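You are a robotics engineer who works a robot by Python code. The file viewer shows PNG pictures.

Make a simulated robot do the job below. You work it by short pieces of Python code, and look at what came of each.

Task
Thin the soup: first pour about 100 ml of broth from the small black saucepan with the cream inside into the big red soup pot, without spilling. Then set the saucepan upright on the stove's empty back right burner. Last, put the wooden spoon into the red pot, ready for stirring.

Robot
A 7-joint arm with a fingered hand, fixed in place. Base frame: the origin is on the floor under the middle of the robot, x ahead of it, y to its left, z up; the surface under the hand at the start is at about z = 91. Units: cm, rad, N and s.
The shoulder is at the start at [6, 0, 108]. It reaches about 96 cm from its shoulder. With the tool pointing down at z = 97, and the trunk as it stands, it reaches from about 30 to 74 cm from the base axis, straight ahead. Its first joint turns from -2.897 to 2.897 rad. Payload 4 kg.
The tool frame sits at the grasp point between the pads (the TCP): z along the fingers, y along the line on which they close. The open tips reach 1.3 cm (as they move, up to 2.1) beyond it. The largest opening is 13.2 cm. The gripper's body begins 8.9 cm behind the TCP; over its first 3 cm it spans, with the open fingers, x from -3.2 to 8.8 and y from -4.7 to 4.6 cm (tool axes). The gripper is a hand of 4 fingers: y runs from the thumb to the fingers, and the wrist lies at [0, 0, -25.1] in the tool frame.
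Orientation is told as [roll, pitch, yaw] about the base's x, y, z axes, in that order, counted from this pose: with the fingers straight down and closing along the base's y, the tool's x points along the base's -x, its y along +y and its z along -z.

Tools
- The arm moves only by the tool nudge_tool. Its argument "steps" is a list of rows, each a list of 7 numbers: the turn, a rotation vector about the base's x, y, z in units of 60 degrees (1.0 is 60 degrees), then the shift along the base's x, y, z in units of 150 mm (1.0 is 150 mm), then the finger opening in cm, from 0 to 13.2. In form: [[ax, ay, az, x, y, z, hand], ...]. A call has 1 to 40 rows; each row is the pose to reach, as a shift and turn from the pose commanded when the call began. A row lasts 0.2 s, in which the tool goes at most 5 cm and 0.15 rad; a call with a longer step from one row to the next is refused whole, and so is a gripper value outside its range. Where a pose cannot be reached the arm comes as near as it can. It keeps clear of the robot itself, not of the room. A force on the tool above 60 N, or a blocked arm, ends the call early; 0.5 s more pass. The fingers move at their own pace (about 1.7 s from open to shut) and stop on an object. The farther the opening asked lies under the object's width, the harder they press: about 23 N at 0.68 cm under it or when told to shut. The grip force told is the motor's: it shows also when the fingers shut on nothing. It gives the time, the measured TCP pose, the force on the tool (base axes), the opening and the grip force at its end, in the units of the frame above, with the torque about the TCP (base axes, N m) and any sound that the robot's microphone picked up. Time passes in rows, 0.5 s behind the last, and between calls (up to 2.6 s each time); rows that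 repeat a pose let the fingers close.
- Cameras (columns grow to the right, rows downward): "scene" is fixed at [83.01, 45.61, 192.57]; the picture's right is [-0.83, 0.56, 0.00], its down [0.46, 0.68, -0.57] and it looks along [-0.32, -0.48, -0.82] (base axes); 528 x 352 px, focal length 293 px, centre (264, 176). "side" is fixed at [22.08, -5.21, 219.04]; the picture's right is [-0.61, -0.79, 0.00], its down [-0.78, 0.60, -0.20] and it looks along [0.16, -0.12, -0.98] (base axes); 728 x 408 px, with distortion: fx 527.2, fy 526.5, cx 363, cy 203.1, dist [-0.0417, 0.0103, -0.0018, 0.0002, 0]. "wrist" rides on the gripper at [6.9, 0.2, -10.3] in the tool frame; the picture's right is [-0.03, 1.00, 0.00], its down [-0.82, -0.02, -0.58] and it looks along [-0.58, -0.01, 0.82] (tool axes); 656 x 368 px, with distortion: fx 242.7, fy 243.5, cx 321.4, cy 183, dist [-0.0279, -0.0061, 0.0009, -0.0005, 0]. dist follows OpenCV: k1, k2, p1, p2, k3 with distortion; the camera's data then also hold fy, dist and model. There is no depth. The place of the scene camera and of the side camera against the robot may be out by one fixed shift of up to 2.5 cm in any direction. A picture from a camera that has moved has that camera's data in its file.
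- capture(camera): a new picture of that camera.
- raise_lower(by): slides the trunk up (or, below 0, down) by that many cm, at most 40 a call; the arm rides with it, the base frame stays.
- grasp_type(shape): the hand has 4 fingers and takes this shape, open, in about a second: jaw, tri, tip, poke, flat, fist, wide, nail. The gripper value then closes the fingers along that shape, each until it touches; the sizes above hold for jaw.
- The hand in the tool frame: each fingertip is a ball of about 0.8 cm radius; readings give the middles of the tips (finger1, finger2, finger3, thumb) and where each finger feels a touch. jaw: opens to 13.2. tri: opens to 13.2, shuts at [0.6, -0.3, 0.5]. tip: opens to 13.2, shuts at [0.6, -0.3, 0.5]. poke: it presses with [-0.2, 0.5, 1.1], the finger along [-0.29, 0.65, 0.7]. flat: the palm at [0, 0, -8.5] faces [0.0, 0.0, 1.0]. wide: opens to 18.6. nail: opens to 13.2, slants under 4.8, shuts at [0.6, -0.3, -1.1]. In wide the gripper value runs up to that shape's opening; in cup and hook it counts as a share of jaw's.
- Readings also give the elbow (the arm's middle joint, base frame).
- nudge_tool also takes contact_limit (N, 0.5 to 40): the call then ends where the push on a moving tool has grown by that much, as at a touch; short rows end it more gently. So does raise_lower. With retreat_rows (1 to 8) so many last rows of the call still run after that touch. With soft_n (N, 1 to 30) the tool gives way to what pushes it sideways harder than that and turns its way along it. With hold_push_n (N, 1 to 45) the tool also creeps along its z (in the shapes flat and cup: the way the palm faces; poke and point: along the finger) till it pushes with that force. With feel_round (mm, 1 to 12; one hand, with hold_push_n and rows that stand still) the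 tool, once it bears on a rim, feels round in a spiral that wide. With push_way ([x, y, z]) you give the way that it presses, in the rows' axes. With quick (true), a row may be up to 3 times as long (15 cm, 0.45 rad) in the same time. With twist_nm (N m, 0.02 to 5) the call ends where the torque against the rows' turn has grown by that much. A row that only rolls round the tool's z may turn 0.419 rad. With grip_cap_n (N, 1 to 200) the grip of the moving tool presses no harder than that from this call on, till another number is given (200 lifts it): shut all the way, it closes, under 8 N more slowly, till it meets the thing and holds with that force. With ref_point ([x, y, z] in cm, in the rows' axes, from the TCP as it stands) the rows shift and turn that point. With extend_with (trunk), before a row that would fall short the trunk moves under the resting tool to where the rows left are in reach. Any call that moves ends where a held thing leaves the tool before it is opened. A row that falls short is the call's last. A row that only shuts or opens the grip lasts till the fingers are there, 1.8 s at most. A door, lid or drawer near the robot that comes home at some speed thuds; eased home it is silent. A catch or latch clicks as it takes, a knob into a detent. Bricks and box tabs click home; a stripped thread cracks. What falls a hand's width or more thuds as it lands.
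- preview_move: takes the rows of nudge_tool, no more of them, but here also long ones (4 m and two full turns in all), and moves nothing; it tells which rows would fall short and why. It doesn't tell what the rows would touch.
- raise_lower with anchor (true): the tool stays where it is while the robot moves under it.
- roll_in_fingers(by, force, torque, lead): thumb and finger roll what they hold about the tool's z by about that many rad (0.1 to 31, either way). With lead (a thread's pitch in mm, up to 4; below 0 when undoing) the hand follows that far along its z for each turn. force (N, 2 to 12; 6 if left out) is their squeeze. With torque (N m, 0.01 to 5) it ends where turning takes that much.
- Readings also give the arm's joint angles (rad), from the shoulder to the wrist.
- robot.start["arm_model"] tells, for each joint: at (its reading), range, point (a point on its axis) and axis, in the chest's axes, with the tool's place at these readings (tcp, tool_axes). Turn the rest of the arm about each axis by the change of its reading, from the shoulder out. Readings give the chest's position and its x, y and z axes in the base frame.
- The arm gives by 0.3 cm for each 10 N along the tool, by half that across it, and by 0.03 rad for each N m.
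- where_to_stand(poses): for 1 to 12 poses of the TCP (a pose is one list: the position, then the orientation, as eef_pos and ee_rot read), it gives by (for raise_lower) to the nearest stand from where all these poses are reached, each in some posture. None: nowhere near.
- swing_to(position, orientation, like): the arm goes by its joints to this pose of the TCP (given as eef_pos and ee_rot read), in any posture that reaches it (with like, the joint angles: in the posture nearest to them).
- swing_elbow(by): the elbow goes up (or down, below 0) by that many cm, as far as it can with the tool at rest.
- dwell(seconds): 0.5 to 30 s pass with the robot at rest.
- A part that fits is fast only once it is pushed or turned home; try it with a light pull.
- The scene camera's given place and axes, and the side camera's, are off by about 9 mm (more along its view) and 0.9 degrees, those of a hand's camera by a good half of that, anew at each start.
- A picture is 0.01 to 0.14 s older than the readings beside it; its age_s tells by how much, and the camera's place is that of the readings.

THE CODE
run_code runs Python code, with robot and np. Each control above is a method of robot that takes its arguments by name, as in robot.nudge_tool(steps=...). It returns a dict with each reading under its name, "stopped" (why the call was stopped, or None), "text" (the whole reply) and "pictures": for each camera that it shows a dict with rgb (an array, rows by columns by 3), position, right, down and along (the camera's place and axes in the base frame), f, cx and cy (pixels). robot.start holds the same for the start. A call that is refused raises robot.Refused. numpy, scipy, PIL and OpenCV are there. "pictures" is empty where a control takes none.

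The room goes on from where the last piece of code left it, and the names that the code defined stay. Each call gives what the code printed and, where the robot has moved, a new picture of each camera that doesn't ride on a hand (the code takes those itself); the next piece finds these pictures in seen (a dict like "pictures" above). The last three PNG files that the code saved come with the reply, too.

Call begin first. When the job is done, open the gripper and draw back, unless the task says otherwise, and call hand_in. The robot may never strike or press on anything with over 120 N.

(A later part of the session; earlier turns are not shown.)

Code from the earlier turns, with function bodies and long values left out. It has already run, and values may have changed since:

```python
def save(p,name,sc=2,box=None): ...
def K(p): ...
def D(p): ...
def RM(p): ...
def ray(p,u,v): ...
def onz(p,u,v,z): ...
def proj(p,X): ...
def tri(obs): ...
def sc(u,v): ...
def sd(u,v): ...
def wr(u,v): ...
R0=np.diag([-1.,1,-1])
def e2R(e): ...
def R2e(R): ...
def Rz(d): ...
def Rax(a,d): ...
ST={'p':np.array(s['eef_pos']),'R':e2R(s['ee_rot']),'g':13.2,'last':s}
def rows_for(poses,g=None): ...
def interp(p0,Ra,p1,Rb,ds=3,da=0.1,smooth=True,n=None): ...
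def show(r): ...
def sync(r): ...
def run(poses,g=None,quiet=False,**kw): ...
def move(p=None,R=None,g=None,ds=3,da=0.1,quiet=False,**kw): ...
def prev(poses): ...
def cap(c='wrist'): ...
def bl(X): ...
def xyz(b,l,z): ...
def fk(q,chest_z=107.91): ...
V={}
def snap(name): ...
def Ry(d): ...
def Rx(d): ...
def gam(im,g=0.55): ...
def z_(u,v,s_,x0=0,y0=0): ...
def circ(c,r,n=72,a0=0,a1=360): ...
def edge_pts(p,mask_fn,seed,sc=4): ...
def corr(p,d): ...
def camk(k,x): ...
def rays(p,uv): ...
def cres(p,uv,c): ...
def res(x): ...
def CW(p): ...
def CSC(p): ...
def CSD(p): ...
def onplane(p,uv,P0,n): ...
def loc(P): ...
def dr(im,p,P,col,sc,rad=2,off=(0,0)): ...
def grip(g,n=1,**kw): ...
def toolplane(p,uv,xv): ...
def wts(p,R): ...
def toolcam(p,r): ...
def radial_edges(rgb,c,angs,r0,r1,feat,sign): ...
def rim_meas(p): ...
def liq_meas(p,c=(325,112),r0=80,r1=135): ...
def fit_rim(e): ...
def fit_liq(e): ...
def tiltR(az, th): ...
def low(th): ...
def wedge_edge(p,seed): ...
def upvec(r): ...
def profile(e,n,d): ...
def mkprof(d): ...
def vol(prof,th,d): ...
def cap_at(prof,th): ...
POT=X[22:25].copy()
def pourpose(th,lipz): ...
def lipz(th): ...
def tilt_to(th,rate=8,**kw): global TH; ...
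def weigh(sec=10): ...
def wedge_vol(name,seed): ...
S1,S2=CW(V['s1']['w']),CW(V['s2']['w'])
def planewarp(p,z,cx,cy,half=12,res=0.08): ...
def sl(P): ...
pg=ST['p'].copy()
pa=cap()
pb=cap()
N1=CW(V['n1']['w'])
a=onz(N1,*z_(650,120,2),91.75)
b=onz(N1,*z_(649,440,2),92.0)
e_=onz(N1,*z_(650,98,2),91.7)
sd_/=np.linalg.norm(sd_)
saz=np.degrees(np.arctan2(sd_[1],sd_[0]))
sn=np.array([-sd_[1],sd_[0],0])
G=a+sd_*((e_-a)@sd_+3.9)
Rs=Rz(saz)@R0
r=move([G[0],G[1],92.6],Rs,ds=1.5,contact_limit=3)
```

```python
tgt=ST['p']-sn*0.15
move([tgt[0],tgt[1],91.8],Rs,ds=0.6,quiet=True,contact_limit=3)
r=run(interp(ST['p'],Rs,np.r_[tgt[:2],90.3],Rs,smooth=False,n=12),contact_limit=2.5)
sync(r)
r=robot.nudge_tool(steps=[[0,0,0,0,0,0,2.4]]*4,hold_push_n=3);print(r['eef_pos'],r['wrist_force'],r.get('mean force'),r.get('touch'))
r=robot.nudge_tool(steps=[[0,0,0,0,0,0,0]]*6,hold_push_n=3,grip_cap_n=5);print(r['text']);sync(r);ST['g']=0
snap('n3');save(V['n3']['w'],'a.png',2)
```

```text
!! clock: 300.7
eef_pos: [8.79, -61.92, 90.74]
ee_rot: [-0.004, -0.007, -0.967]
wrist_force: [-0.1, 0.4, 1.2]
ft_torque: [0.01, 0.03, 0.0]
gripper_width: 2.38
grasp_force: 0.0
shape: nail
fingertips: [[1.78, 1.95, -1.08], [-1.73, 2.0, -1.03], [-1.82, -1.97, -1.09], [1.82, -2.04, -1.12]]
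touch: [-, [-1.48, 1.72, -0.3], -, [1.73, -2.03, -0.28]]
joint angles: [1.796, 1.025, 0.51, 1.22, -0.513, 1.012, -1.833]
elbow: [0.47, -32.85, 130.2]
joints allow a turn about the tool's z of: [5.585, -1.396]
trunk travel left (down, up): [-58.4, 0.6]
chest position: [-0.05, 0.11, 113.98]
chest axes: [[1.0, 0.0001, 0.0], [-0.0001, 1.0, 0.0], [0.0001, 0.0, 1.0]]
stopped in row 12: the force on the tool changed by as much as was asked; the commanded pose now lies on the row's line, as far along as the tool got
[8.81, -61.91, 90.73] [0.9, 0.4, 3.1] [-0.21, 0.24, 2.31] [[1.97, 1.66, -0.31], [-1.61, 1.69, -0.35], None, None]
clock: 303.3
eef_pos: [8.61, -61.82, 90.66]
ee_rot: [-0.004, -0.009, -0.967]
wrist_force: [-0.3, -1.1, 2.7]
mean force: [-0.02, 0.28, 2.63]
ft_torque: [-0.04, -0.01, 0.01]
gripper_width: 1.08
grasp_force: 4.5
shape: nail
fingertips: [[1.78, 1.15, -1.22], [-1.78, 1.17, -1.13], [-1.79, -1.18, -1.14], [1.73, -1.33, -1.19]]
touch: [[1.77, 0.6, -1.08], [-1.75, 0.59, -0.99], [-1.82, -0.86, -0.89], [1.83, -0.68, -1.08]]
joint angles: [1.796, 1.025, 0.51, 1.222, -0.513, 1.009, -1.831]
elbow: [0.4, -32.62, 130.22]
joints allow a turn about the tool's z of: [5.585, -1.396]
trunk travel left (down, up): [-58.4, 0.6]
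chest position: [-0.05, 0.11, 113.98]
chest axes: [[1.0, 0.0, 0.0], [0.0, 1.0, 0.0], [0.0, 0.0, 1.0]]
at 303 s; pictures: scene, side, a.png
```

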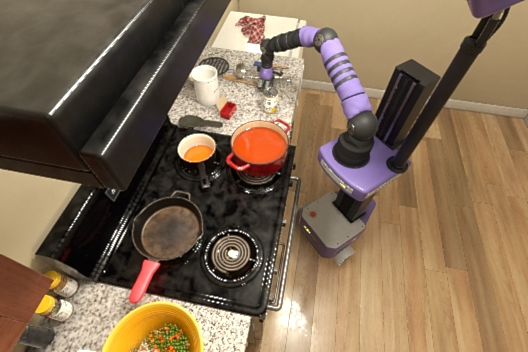

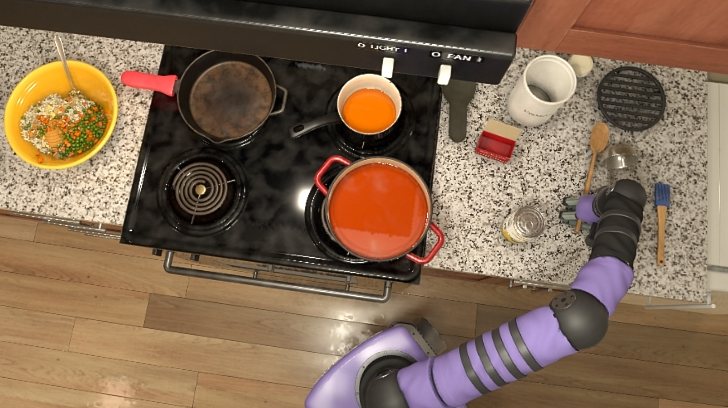

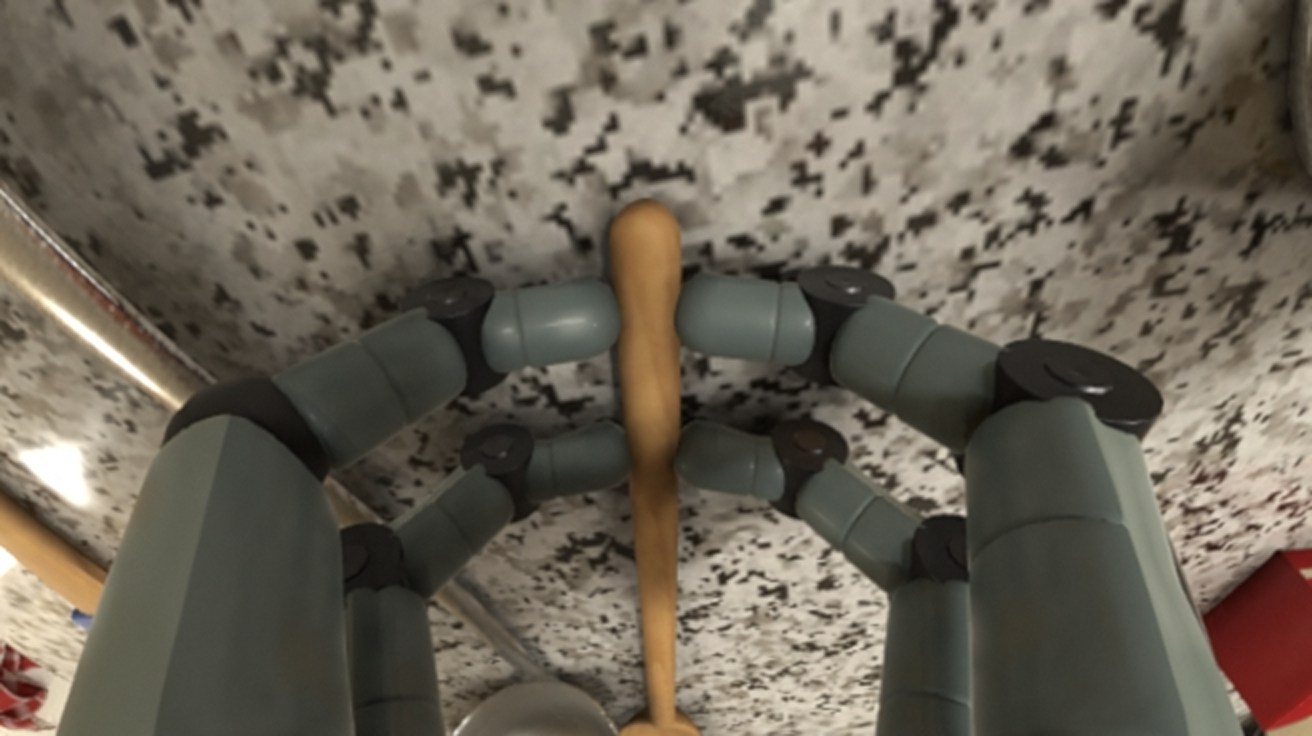

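```python
pg=ST['p'].copy()
r=run([(pg+[0,0,0.8],ST['R']),(pg+[0,0,1.6],ST['R'])]);print(r['text'])
pa=cap()
r=robot.dwell(seconds=5);print(r['text']);ST['last']=r
snap('n4');save(np.vstack([pa['rgb'],V['n4']['w']['rgb']]),'a.png',1.8)
save(np.hstack([V['n3']['sc']['rgb'][50:110,210:300],V['n4']['sc']['rgb'][50:110,210:300]]),'b.png',9)
```

```text
{'stopped': None, 'clock': 304.2, 'eef_pos': [8.77, -61.76, 92.23], 'ee_rot': [-0.004, -0.007, -0.967], 'wrist_force': [0.1, 0.5, -0.2], 'ft_torque': [0.02, -0.01, -0.01], 'gripper_width': 1.02, 'grasp_force': 5.4, 'joint angles': [1.798, 1.0, 0.515, 1.22, -0.503, 1.037, -1.836], 'elbow': [0.37, -32.4, 131.09]}
clock: 304.2
eef_pos: [8.77, -61.76, 92.23]
ee_rot: [-0.004, -0.007, -0.967]
wrist_force: [0.1, 0.5, -0.2]
ft_torque: [0.02, -0.01, -0.01]
gripper_width: 1.02
grasp_force: 5.4
shape: nail
fingertips: [[1.77, 1.12, -1.22], [-1.78, 1.17, -1.13], [-1.79, -1.18, -1.14], [1.73, -1.33, -1.19]]
touch: [[1.82, 0.43, -1.14], [-1.84, 0.68, -1.07], [-1.78, -0.56, -1.07], [1.82, -0.74, -1.1]]
joint angles: [1.798, 1.0, 0.515, 1.22, -0.503, 1.037, -1.836]
elbow: [0.37, -32.4, 131.09]
joints allow a turn about the tool's z of: [5.585, -1.396]
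trunk travel left (down, up): [-58.4, 0.6]
chest position: [-0.05, 0.1, 113.98]
chest axes: [[1.0, 0.0001, 0.0], [-0.0001, 1.0, 0.0001], [0.0, -0.0001, 1.0]]
clock: 309.2
eef_pos: [8.78, -61.77, 92.22]
ee_rot: [-0.004, -0.007, -0.967]
wrist_force: [-0.1, -0.3, 0.2]
mean force: [0.09, -0.09, -0.4]
ft_torque: [-0.03, -0.03, 0.0]
gripper_width: 0.98
grasp_force: 4.9
shape: nail
fingertips: [[1.77, 1.12, -1.22], [-1.85, 1.13, -1.01], [-1.79, -1.18, -1.14], [1.78, -1.37, -1.1]]
touch: [[1.76, 0.49, -1.0], [-2.01, 0.52, -0.82], [-1.68, -0.59, -0.75], [1.92, -0.82, -0.91]]
joint angles: [1.798, 1.0, 0.515, 1.222, -0.503, 1.035, -1.836]
elbow: [0.4, -32.38, 130.98]
trunk travel left (down, up): [-58.4, 0.6]
chest position: [-0.04, 0.1, 113.98]
chest axes: [[1.0, 0.0001, -0.0001], [-0.0001, 1.0, 0.0001], [0.0001, -0.0001, 1.0]]
at 309 s; pictures: scene, side, a.png, b.png
```

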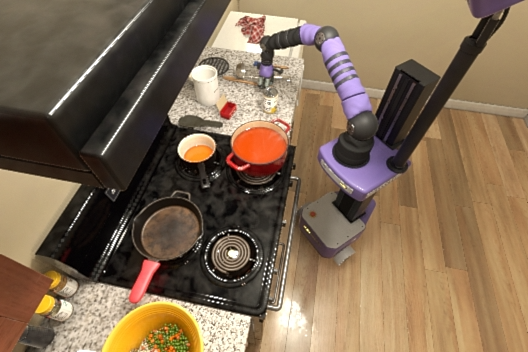

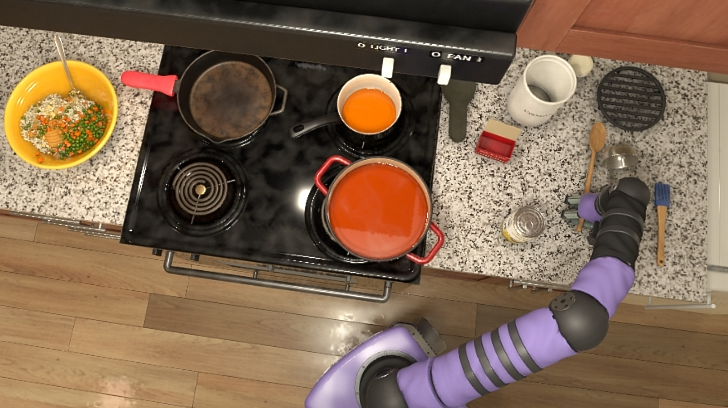

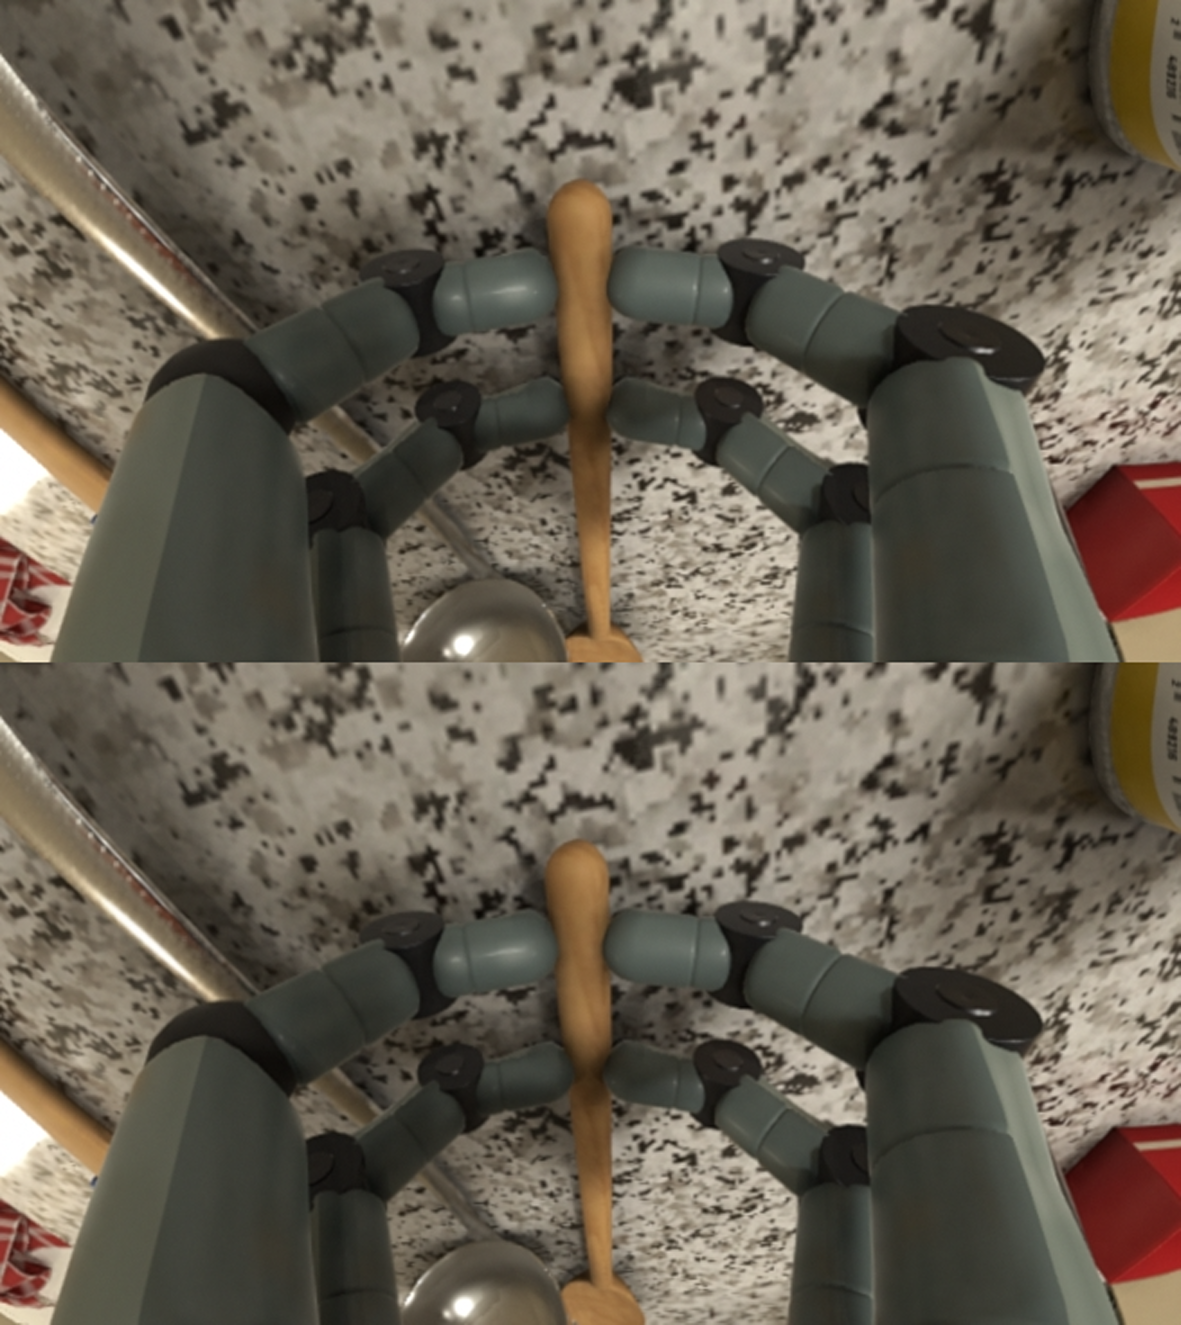

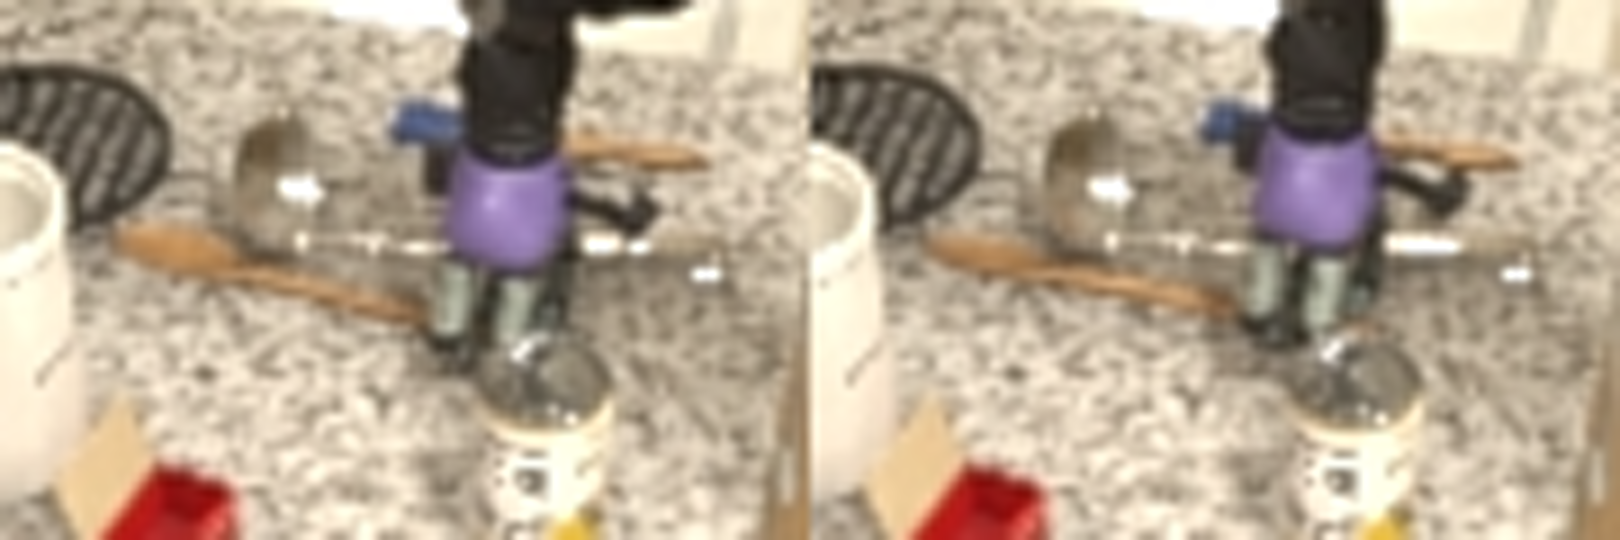

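```python
r=move(pg+[0,0,0.5],ST['R'],ds=0.6,contact_limit=3);print(r['text'])
pa=cap()
r=grip(2.4,2);sync(r)
move(ST['p']+[0,0,9],Rs,ds=1.5)
snap('n5');save(np.vstack([pa['rgb'],V['n5']['w']['rgb']]),'a.png',1.8)
```

```text
{'stopped': None, 'clock': 310.1, 'eef_pos': [8.76, -61.82, 91.32], 'ee_rot': [-0.004, -0.009, -0.967], 'wrist_force': [0.0, -0.3, -0.4], 'ft_torque': [-0.03, -0.04, 0.01], 'gripper_width': 0.93, 'grasp_force': 5.0, 'joint angles': [1.796, 1.016, 0.51, 1.225, -0.506, 1.016, -1.833], 'elbow': [0.39, -32.79, 130.86]}
clock: 310.1
eef_pos: [8.76, -61.82, 91.32]
ee_rot: [-0.004, -0.009, -0.967]
wrist_force: [0.0, -0.3, -0.4]
ft_torque: [-0.03, -0.04, 0.01]
gripper_width: 0.93
grasp_force: 5.0
shape: nail
fingertips: [[1.77, 1.12, -1.22], [-1.85, 1.13, -1.01], [-1.79, -1.18, -1.14], [1.8, -1.27, -1.16]]
touch: [[1.82, 0.4, -0.93], [-1.98, 0.49, -0.85], [-1.78, -0.57, -0.78], [1.89, -0.75, -0.89]]
joint angles: [1.796, 1.016, 0.51, 1.225, -0.506, 1.016, -1.833]
elbow: [0.39, -32.79, 130.86]
joints allow a turn about the tool's z of: [5.585, -1.396]
trunk travel left (down, up): [-58.4, 0.6]
chest position: [-0.05, 0.11, 113.98]
chest axes: [[1.0, 0.0001, 0.0], [-0.0001, 1.0, 0.0], [0.0, 0.0, 1.0]]
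{'stopped': None, 'clock': 313.9, 'eef_pos': [8.57, -61.77, 100.09], 'ee_rot': [-0.001, 0.002, -0.967], 'wrist_force': [0.3, 0.3, 0.1], 'ft_torque': [0.01, 0.01, 0.03], 'gripper_width': 2.3, 'grasp_force': 0.1, 'joint angles': [1.796, 0.909, 0.536, 1.147, -0.449, 1.199, -1.876], 'elbow': [0.97, -30.81, 133.95]}
at 314 s; pictures: scene, side, a.png
```

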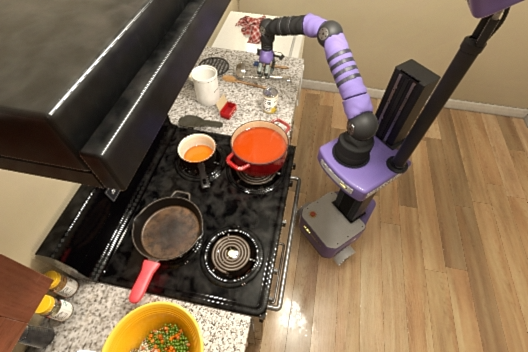

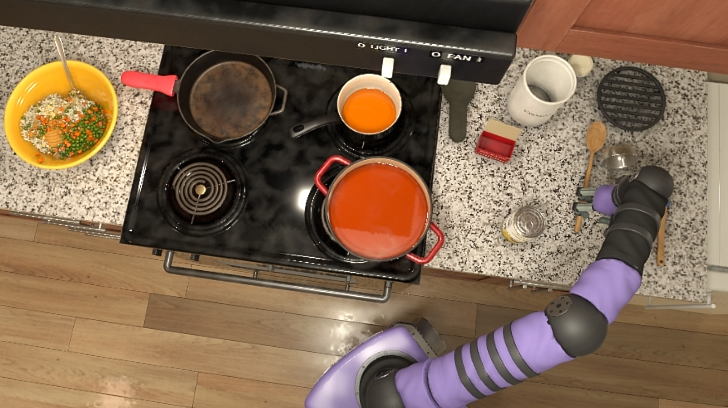

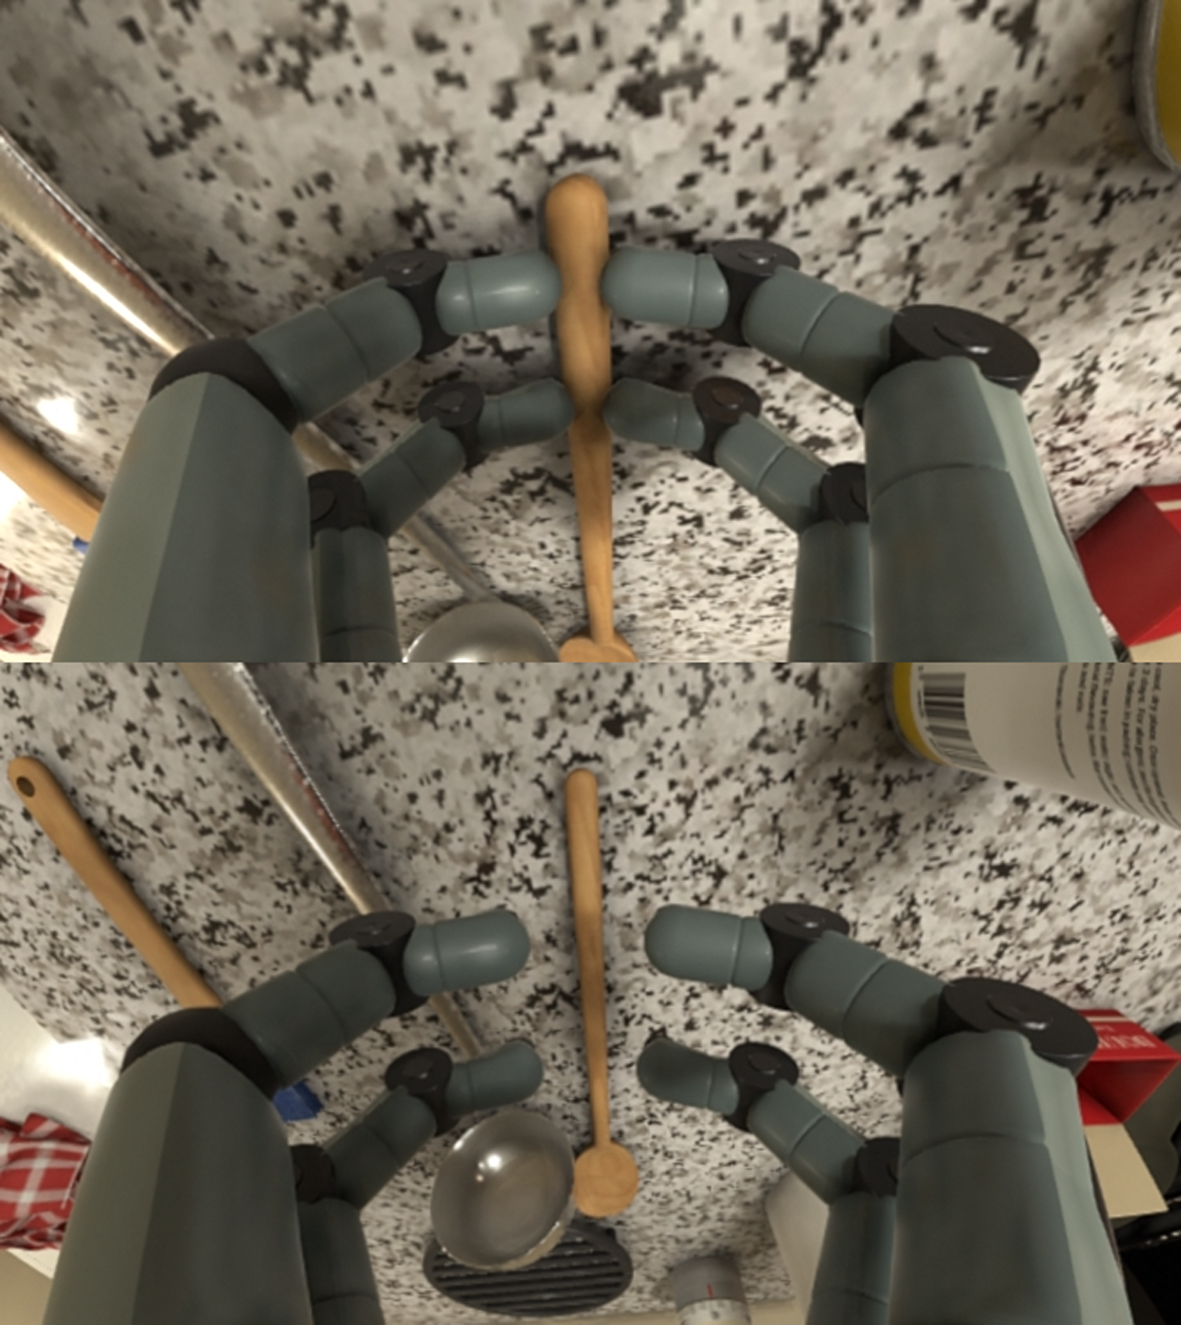

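```python
N5=CW(V['n5']['w'])
def spoon_line(p,rows):
    im=p['rgb'].astype(float);m=(im[...,0]>1.55*im[...,2])&(im[...,0]>70);out=[]
    for y in rows:
        xs=np.where(m[y,300:355])[0]+300
        out.append((xs.mean(),y,len(xs)) if len(xs) else (np.nan,y,0))
    return out
L=spoon_line(V['n5']['w'],[70,250]);print(L)
a=onz(N5,*L[0][:2],91.72);b=onz(N5,*L[1][:2],91.95);e_=onz(N5,*z_(581,769-662,1.8),91.7)
sd_=b-a;sd_[2]=0;sd_/=np.linalg.norm(sd_);saz=np.degrees(np.arctan2(sd_[1],sd_[0]));sn=np.array([-sd_[1],sd_[0],0]);print(a,b,e_,saz)
G=a+sd_*((e_-a)@sd_+5.0);Rs=Rz(saz)@R0
sync(ST['last']);ST['g']=2.4
r=move([G[0],G[1],92.4],Rs,ds=1.2,contact_limit=3)
err=np.r_[G[:2]-np.array(r['eef_pos'][:2]),0];print(err)
tgt=ST['p']+err*0.7
r=run(interp(ST['p'],Rs,np.r_[tgt[:2],90.5],Rs,smooth=False,n=14),contact_limit=3,quiet=True)
sync(r);pa=cap()
r=robot.nudge_tool(steps=[[0,0,0,0,0,0,2.4]]*6,hold_push_n=6);print(r['eef_pos'],r['wrist_force'],r.get('mean force'),r.get('touch'))
r=robot.nudge_tool(steps=[[0,0,0,0,0,0,0]]*8,hold_push_n=6,grip_cap_n=7);print(r['text']);sync(r);ST['g']=0
snap('n6');save(np.vstack([pa['rgb'],V['n6']['w']['rgb']]),'a.png',1.8)
```

```text
[(np.float64(322.0), 70, 19), (np.float64(333.5), 250, 10)]
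[  6.869 -59.266  91.72 ] [ 17.785 -73.726  91.95 ] [  6.537 -58.687  91.7  ] -52.95128238182137
{'stopped': None, 'clock': 317.5, 'eef_pos': [9.64, -62.78, 92.36], 'ee_rot': [0.001, 0.004, -0.933], 'wrist_force': [0.9, -0.2, 0.4], 'ft_torque': [0.0, 0.0, 0.04], 'gripper_width': 2.3, 'grasp_force': 0.1, 'joint angles': [1.759, 1.033, 0.499, 1.131, -0.482, 1.093, -1.887], 'elbow': [1.52, -33.34, 130.0]}
[-0.157  0.052  0.   ]
!! clock: 321.0
eef_pos: [9.46, -62.86, 90.64]
ee_rot: [0.001, 0.004, -0.933]
wrist_force: [0.0, 0.8, 0.9]
ft_torque: [0.0, -0.02, 0.01]
gripper_width: 2.36
grasp_force: 0.1
shape: nail
fingertips: [[1.75, 2.04, -1.13], [-1.73, 1.95, -1.04], [-1.83, -1.94, -1.08], [1.76, -1.97, -1.11]]
touch: [[1.53, 1.61, -0.26], -, -, [1.86, -1.99, -0.36]]
joint angles: [1.758, 1.056, 0.489, 1.141, -0.489, 1.059, -1.883]
elbow: [1.57, -33.3, 129.46]
joints allow a turn about the tool's z of: [5.585, -1.222]
trunk travel left (down, up): [-58.4, 0.6]
chest position: [-0.05, 0.11, 113.98]
chest axes: [[1.0, 0.0001, 0.0], [-0.0001, 1.0, 0.0], [0.0, 0.0, 1.0]]
stopped in row 14: the force on the tool changed by as much as was asked; the commanded pose now lies on the row's line, as far along as the tool got
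[9.46, -62.87, 90.64] [-0.6, 0.8, 6.2] [-0.21, 0.17, 5.23] [[1.73, 1.61, -0.26], [-1.91, 1.58, -0.21], [-1.91, -1.61, -0.28], [1.92, -1.91, -0.35]]
clock: 324.3
eef_pos: [9.5, -62.85, 90.59]
ee_rot: [-0.002, 0.001, -0.924]
wrist_force: [-0.7, -1.1, 5.9]
mean force: [-0.37, -0.25, 5.45]
ft_torque: [0.0, 0.03, 0.02]
gripper_width: 1.06
grasp_force: 6.5
shape: nail
fingertips: [[1.71, 1.08, -1.14], [-1.91, 1.16, -1.28], [-1.83, -1.34, -1.14], [1.85, -1.34, -1.25]]
touch: [[1.76, 0.68, -1.09], [-1.76, 0.59, -1.17], [-1.76, -0.95, -0.94], [1.78, -0.88, -0.89]]
joint angles: [1.758, 1.056, 0.489, 1.145, -0.492, 1.052, -1.888]
elbow: [1.17, -33.55, 129.02]
joints allow a turn about the tool's z of: [5.585, -1.222]
trunk travel left (down, up): [-58.4, 0.6]
chest position: [-0.06, 0.13, 113.99]
chest axes: [[1.0, 0.0, 0.0], [0.0, 1.0, -0.0002], [0.0, 0.0002, 1.0]]
at 324 s; pictures: scene, side, a.png
```

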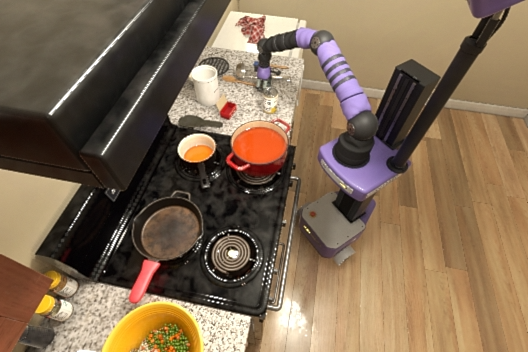

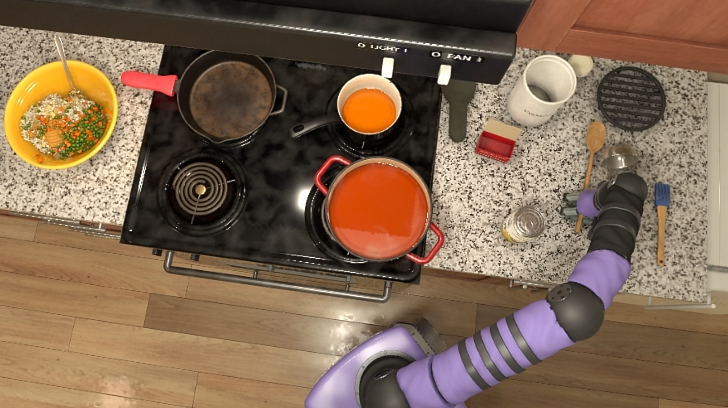

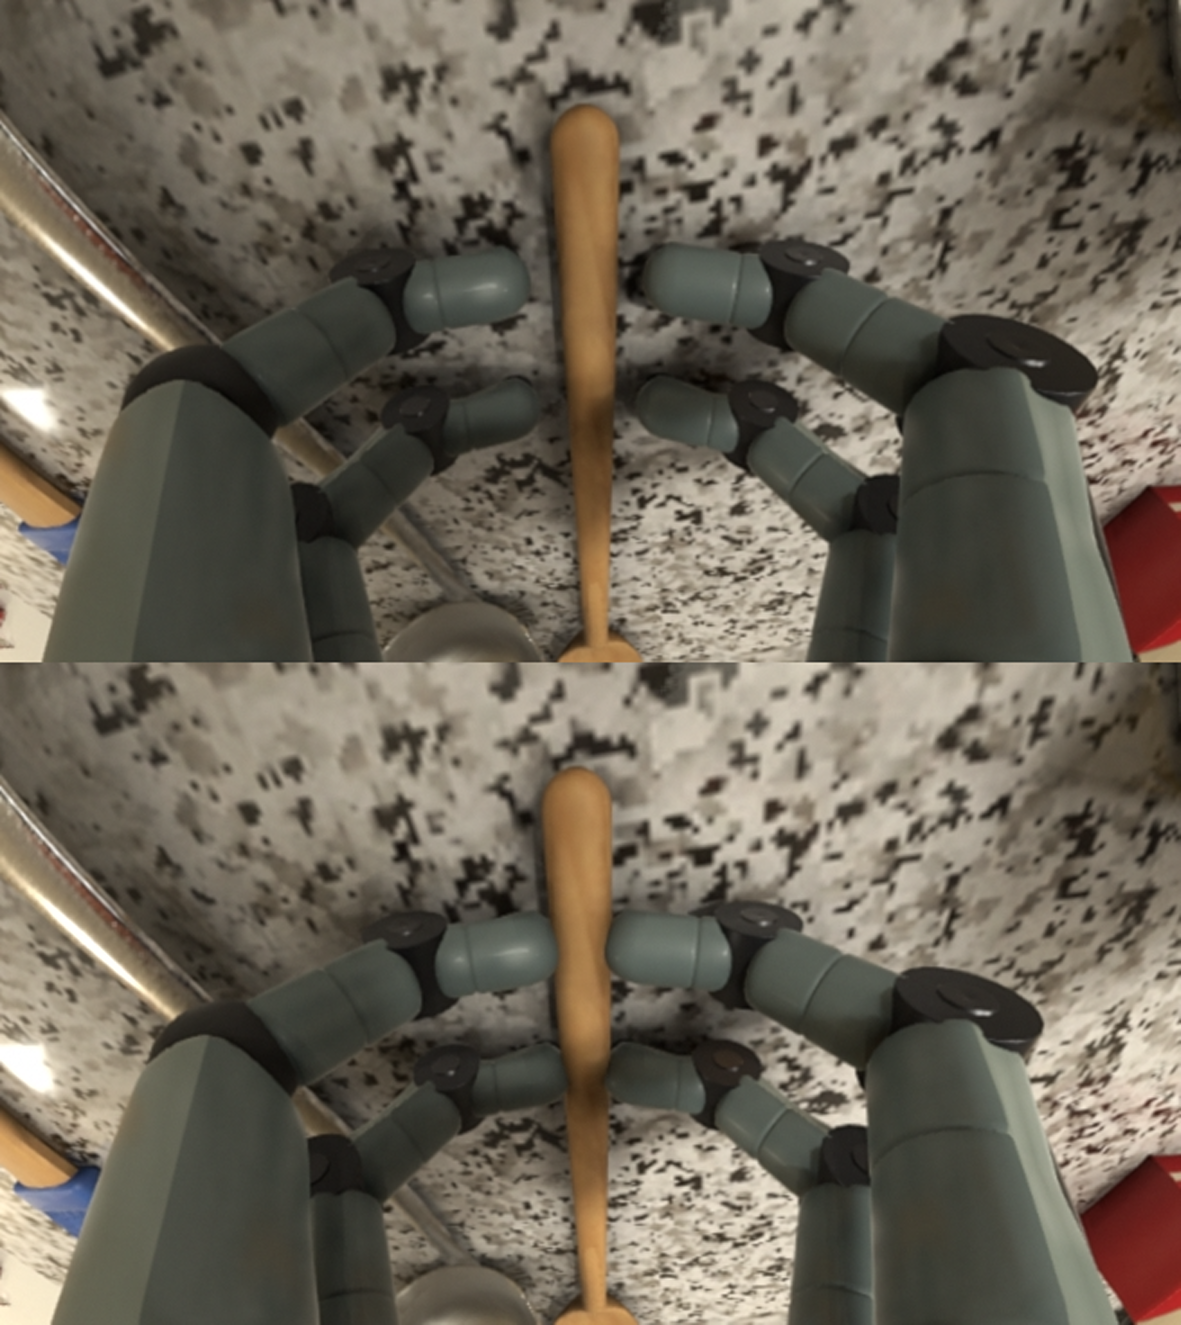

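```python
def sp_meas(p):
    im=p['rgb'].astype(float);f=im[...,0]-1.5*im[...,2];m=(f>0)&(im[...,0]>70)
    top=np.where(m[:150,305:340].sum(1)>5)[0];wid=m[300:,295:365].sum(1);nk=np.where(wid>19)[0]
    return (int(top[0]) if len(top) else None,int(nk[nk>20][0]+300) if (nk>20).any() else None,int(m[110,300:345].sum()))
print(sp_meas(V['n6']['w']))
pg=ST['p'].copy()
r=run([(pg+[0,0,0.8*k],ST['R']) for k in(1,2,3)],quiet=True)
ims=[]
for k in range(8):
    p=cap();ims.append(p['rgb'][40:,250:400]);print(r['clock'],r['gripper_width'],r['grasp_force'],[t and t[2] for t in r.get('touch',[])],r.get('mean force'),sp_meas(p))
    if not r.get('touch'): break
    r=robot.dwell(seconds=1.5 if k<3 else 4);ST['last']=r
save(np.hstack(ims),'a.png',1.6)
```

```text
(58, 353, 38)
325.3 1.0 6.6 [-1.24, -1.21, -1.13, -1.1] None (58, 348, 38)
326.8 1.0 7.1 [-1.09, -1.2, -1.03, -1.14] [-0.13, -0.18, -0.55] (58, 348, 38)
328.3 1.0 6.9 [-1.29, -1.14, -1.05, -1.13] [0.0, -0.08, -0.63] (58, 349, 38)
329.8 1.0 7.5 [-1.19, -1.24, -1.09, -1.1] [0.14, 0.04, -0.7] (58, 349, 38)
333.8 0.99 7.1 [-1.11, -1.2, -1.04, -1.13] [0.04, -0.01, -0.43] (58, 351, 37)
337.8 0.96 7.1 [-1.15, -1.12, -1.1, -1.09] [0.0, 0.07, -0.61] (58, 349, 37)
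341.8 0.97 7.4 [-1.16, -1.14, -1.02, -1.14] [-0.01, 0.09, -0.42] (58, 347, 38)
345.8 0.93 7.0 [-1.09, -1.24, -1.09, -0.97] [-0.08, -0.08, -0.42] (58, 352, 38)
at 350 s; pictures: scene, side, a.png
```

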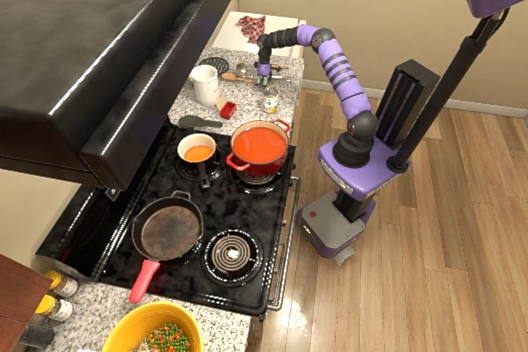

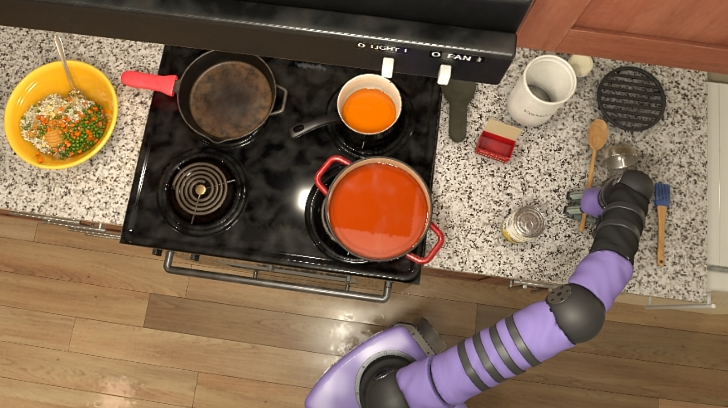

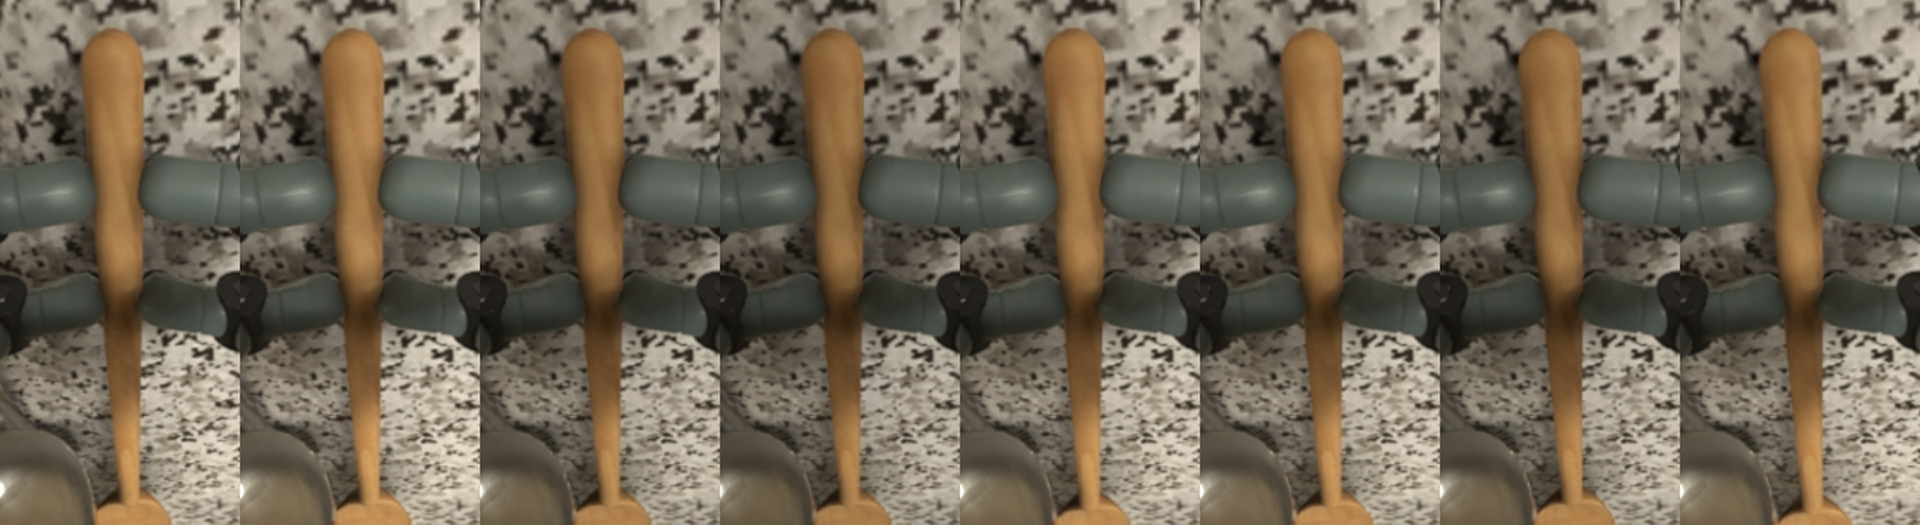

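```python
print('crock top',tri([(S1,*z_(840,518,2)),(S2,*z_(845,648,2))]))
sync(ST['last']);ST['g']=0
SAZ=-105;PHI=31.3
us=np.array([np.cos(np.radians(SAZ)),np.sin(np.radians(SAZ)),0])
Rf=tiltR(SAZ,PHI)
rimpt=np.r_[POT[:2],POT[2]+0.65]-us*11.7
PF=rimpt-Rf@np.array([-4.5,0,-1.15]);print('final tcp',PF,'tip',PF+Rf@np.array([-24.9,0,-1.3]))
W1=(ST['p']+sn*2+[0,0,4],ST['R']);W2=(np.array([10.5,-59,115.]),Rs);W3=(np.array([29,-30,118.]),tiltR(-80,0));W4=(PF+[0,0,13],Rf)
prev([W1,W2,W3,W4,(PF,Rf)])
for W_,ds in((W1,1),(W2,1.8),(W3,2.5)):
    r=move(*W_,ds=ds,da=0.06,quiet=True);print(r['eef_pos'],r['gripper_width'],[t and t[2] for t in r.get('touch',[])])
    if r['stopped']: break
else:
    r=move(*W4,ds=2.2,da=0.06);print(r.get('touch'))
snap('f1');save(V['f1']['w'],'a.png',2);save(V['f1']['sc'],'b.png',7,(200,70,330,200))
```

```text
crock top (array([ 38.78, -71.83, 106.77]), [0.23, 0.23])
final tcp [ 43.537  -5.969 106.824] tip [ 37.856 -27.173  94.999]
every row is in reach
fingertips at the last pose, as now bent (base frame): [[44.8, -5.5, 108.8], [44.0, -8.5, 107.0], [41.8, -7.9, 107.0], [42.5, -4.9, 108.8]]
[11.11, -61.56, 96.65] 0.99 [-1.22, -1.25, -1.13, -1.15]
[10.45, -59.13, 115.06] 0.99 [-1.24, -1.25, -1.09, -1.08]
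[28.74, -30.03, 118.09] 0.99 [-1.19, -1.26, -1.08, -1.1]
{'stopped': None, 'clock': 364.0, 'eef_pos': [43.5, -6.1, 120.01], 'ee_rot': [-0.001, 0.545, -1.833], 'wrist_force': [-0.8, 0.5, -0.9], 'ft_torque': [0.03, -0.02, 0.01], 'gripper_width': 0.96, 'grasp_force': 6.9, 'joint angles': [1.323, 0.129, 0.899, 1.871, 0.452, 1.312, -0.305], 'elbow': [10.63, -6.13, 150.37]}
[[1.82, 0.49, -1.24], [-1.93, 0.59, -1.09], [-1.81, -0.59, -1.12], [1.81, -0.73, -1.08]]
at 364 s; pictures: scene, side, a.png, b.png
```

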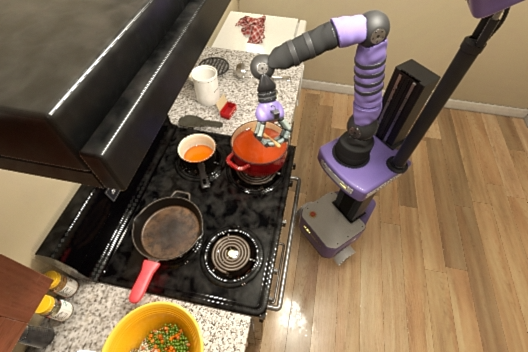

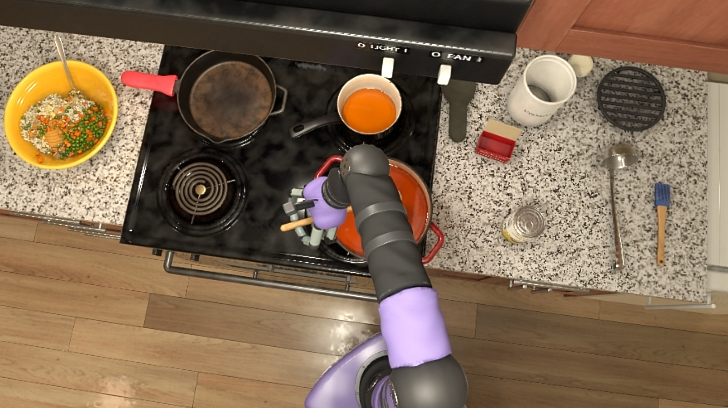

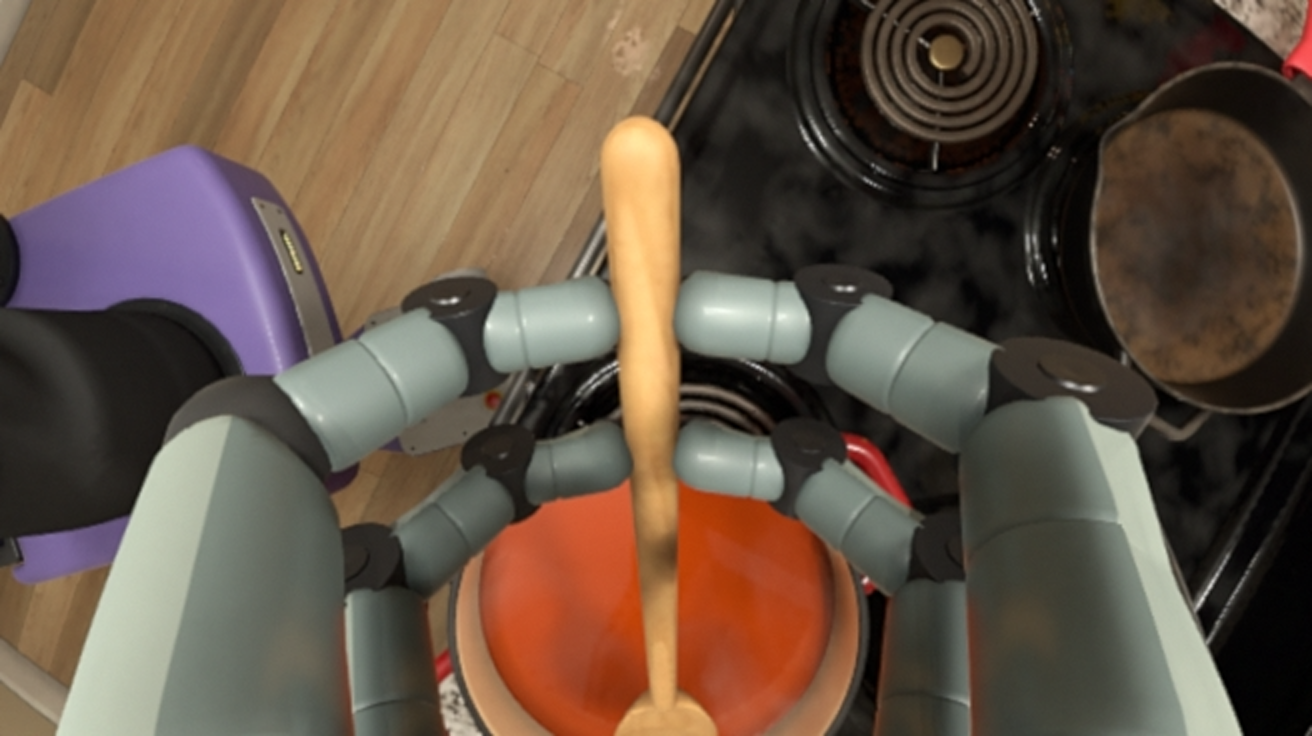

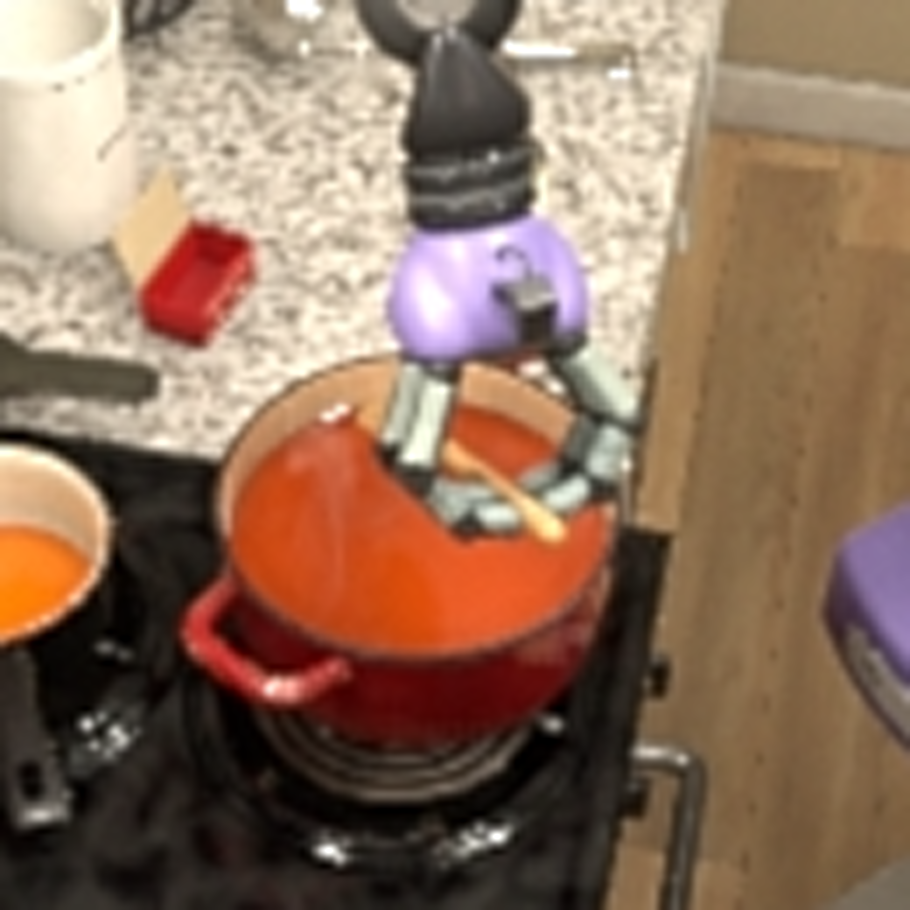

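```python
r=move(PF+[0,0,7],Rf,ds=1.2,quiet=True)
r=move(PF+[0,0,1.2],Rf,ds=0.6,contact_limit=2.5)
r=robot.dwell(seconds=2);print(r['text']);ST['last']=r
snap('f2');print(sp_meas(V['f2']['w']));save(V['f2']['w'],'a.png',2);save(V['f2']['sc'],'b.png',7,(200,80,330,210))
```

```text
{'stopped': None, 'clock': 369.7, 'eef_pos': [43.47, -6.01, 108.06], 'ee_rot': [-0.001, 0.544, -1.831], 'wrist_force': [-0.3, -0.1, -1.0], 'ft_torque': [0.0, 0.0, 0.01], 'gripper_width': 0.98, 'grasp_force': 7.2, 'joint angles': [1.25, 0.326, 0.88, 2.084, 0.358, 0.949, -0.349], 'elbow': [13.26, -12.52, 147.98]}
clock: 371.7
eef_pos: [43.47, -6.02, 108.06]
ee_rot: [-0.001, 0.544, -1.831]
wrist_force: [0.7, 0.3, 0.3]
mean force: [-0.04, -0.2, -0.26]
ft_torque: [0.01, 0.01, 0.03]
gripper_width: 0.97
grasp_force: 6.8
shape: nail
fingertips: [[1.7, 1.13, -1.06], [-1.78, 1.11, -1.29], [-1.79, -1.27, -1.15], [1.85, -1.31, -1.21]]
touch: [[1.76, 0.52, -1.23], [-1.89, 0.57, -1.13], [-1.77, -0.6, -1.1], [1.87, -0.7, -1.1]]
joint angles: [1.25, 0.326, 0.88, 2.084, 0.358, 0.949, -0.349]
elbow: [13.26, -12.52, 147.98]
trunk travel left (down, up): [-58.4, 0.6]
chest position: [-0.03, 0.11, 113.96]
chest axes: [[1.0, 0.0001, -0.0002], [-0.0001, 1.0, 0.0], [0.0002, 0.0, 1.0]]
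(0, 321, 38)
at 372 s; pictures: scene, side, a.png, b.png
```

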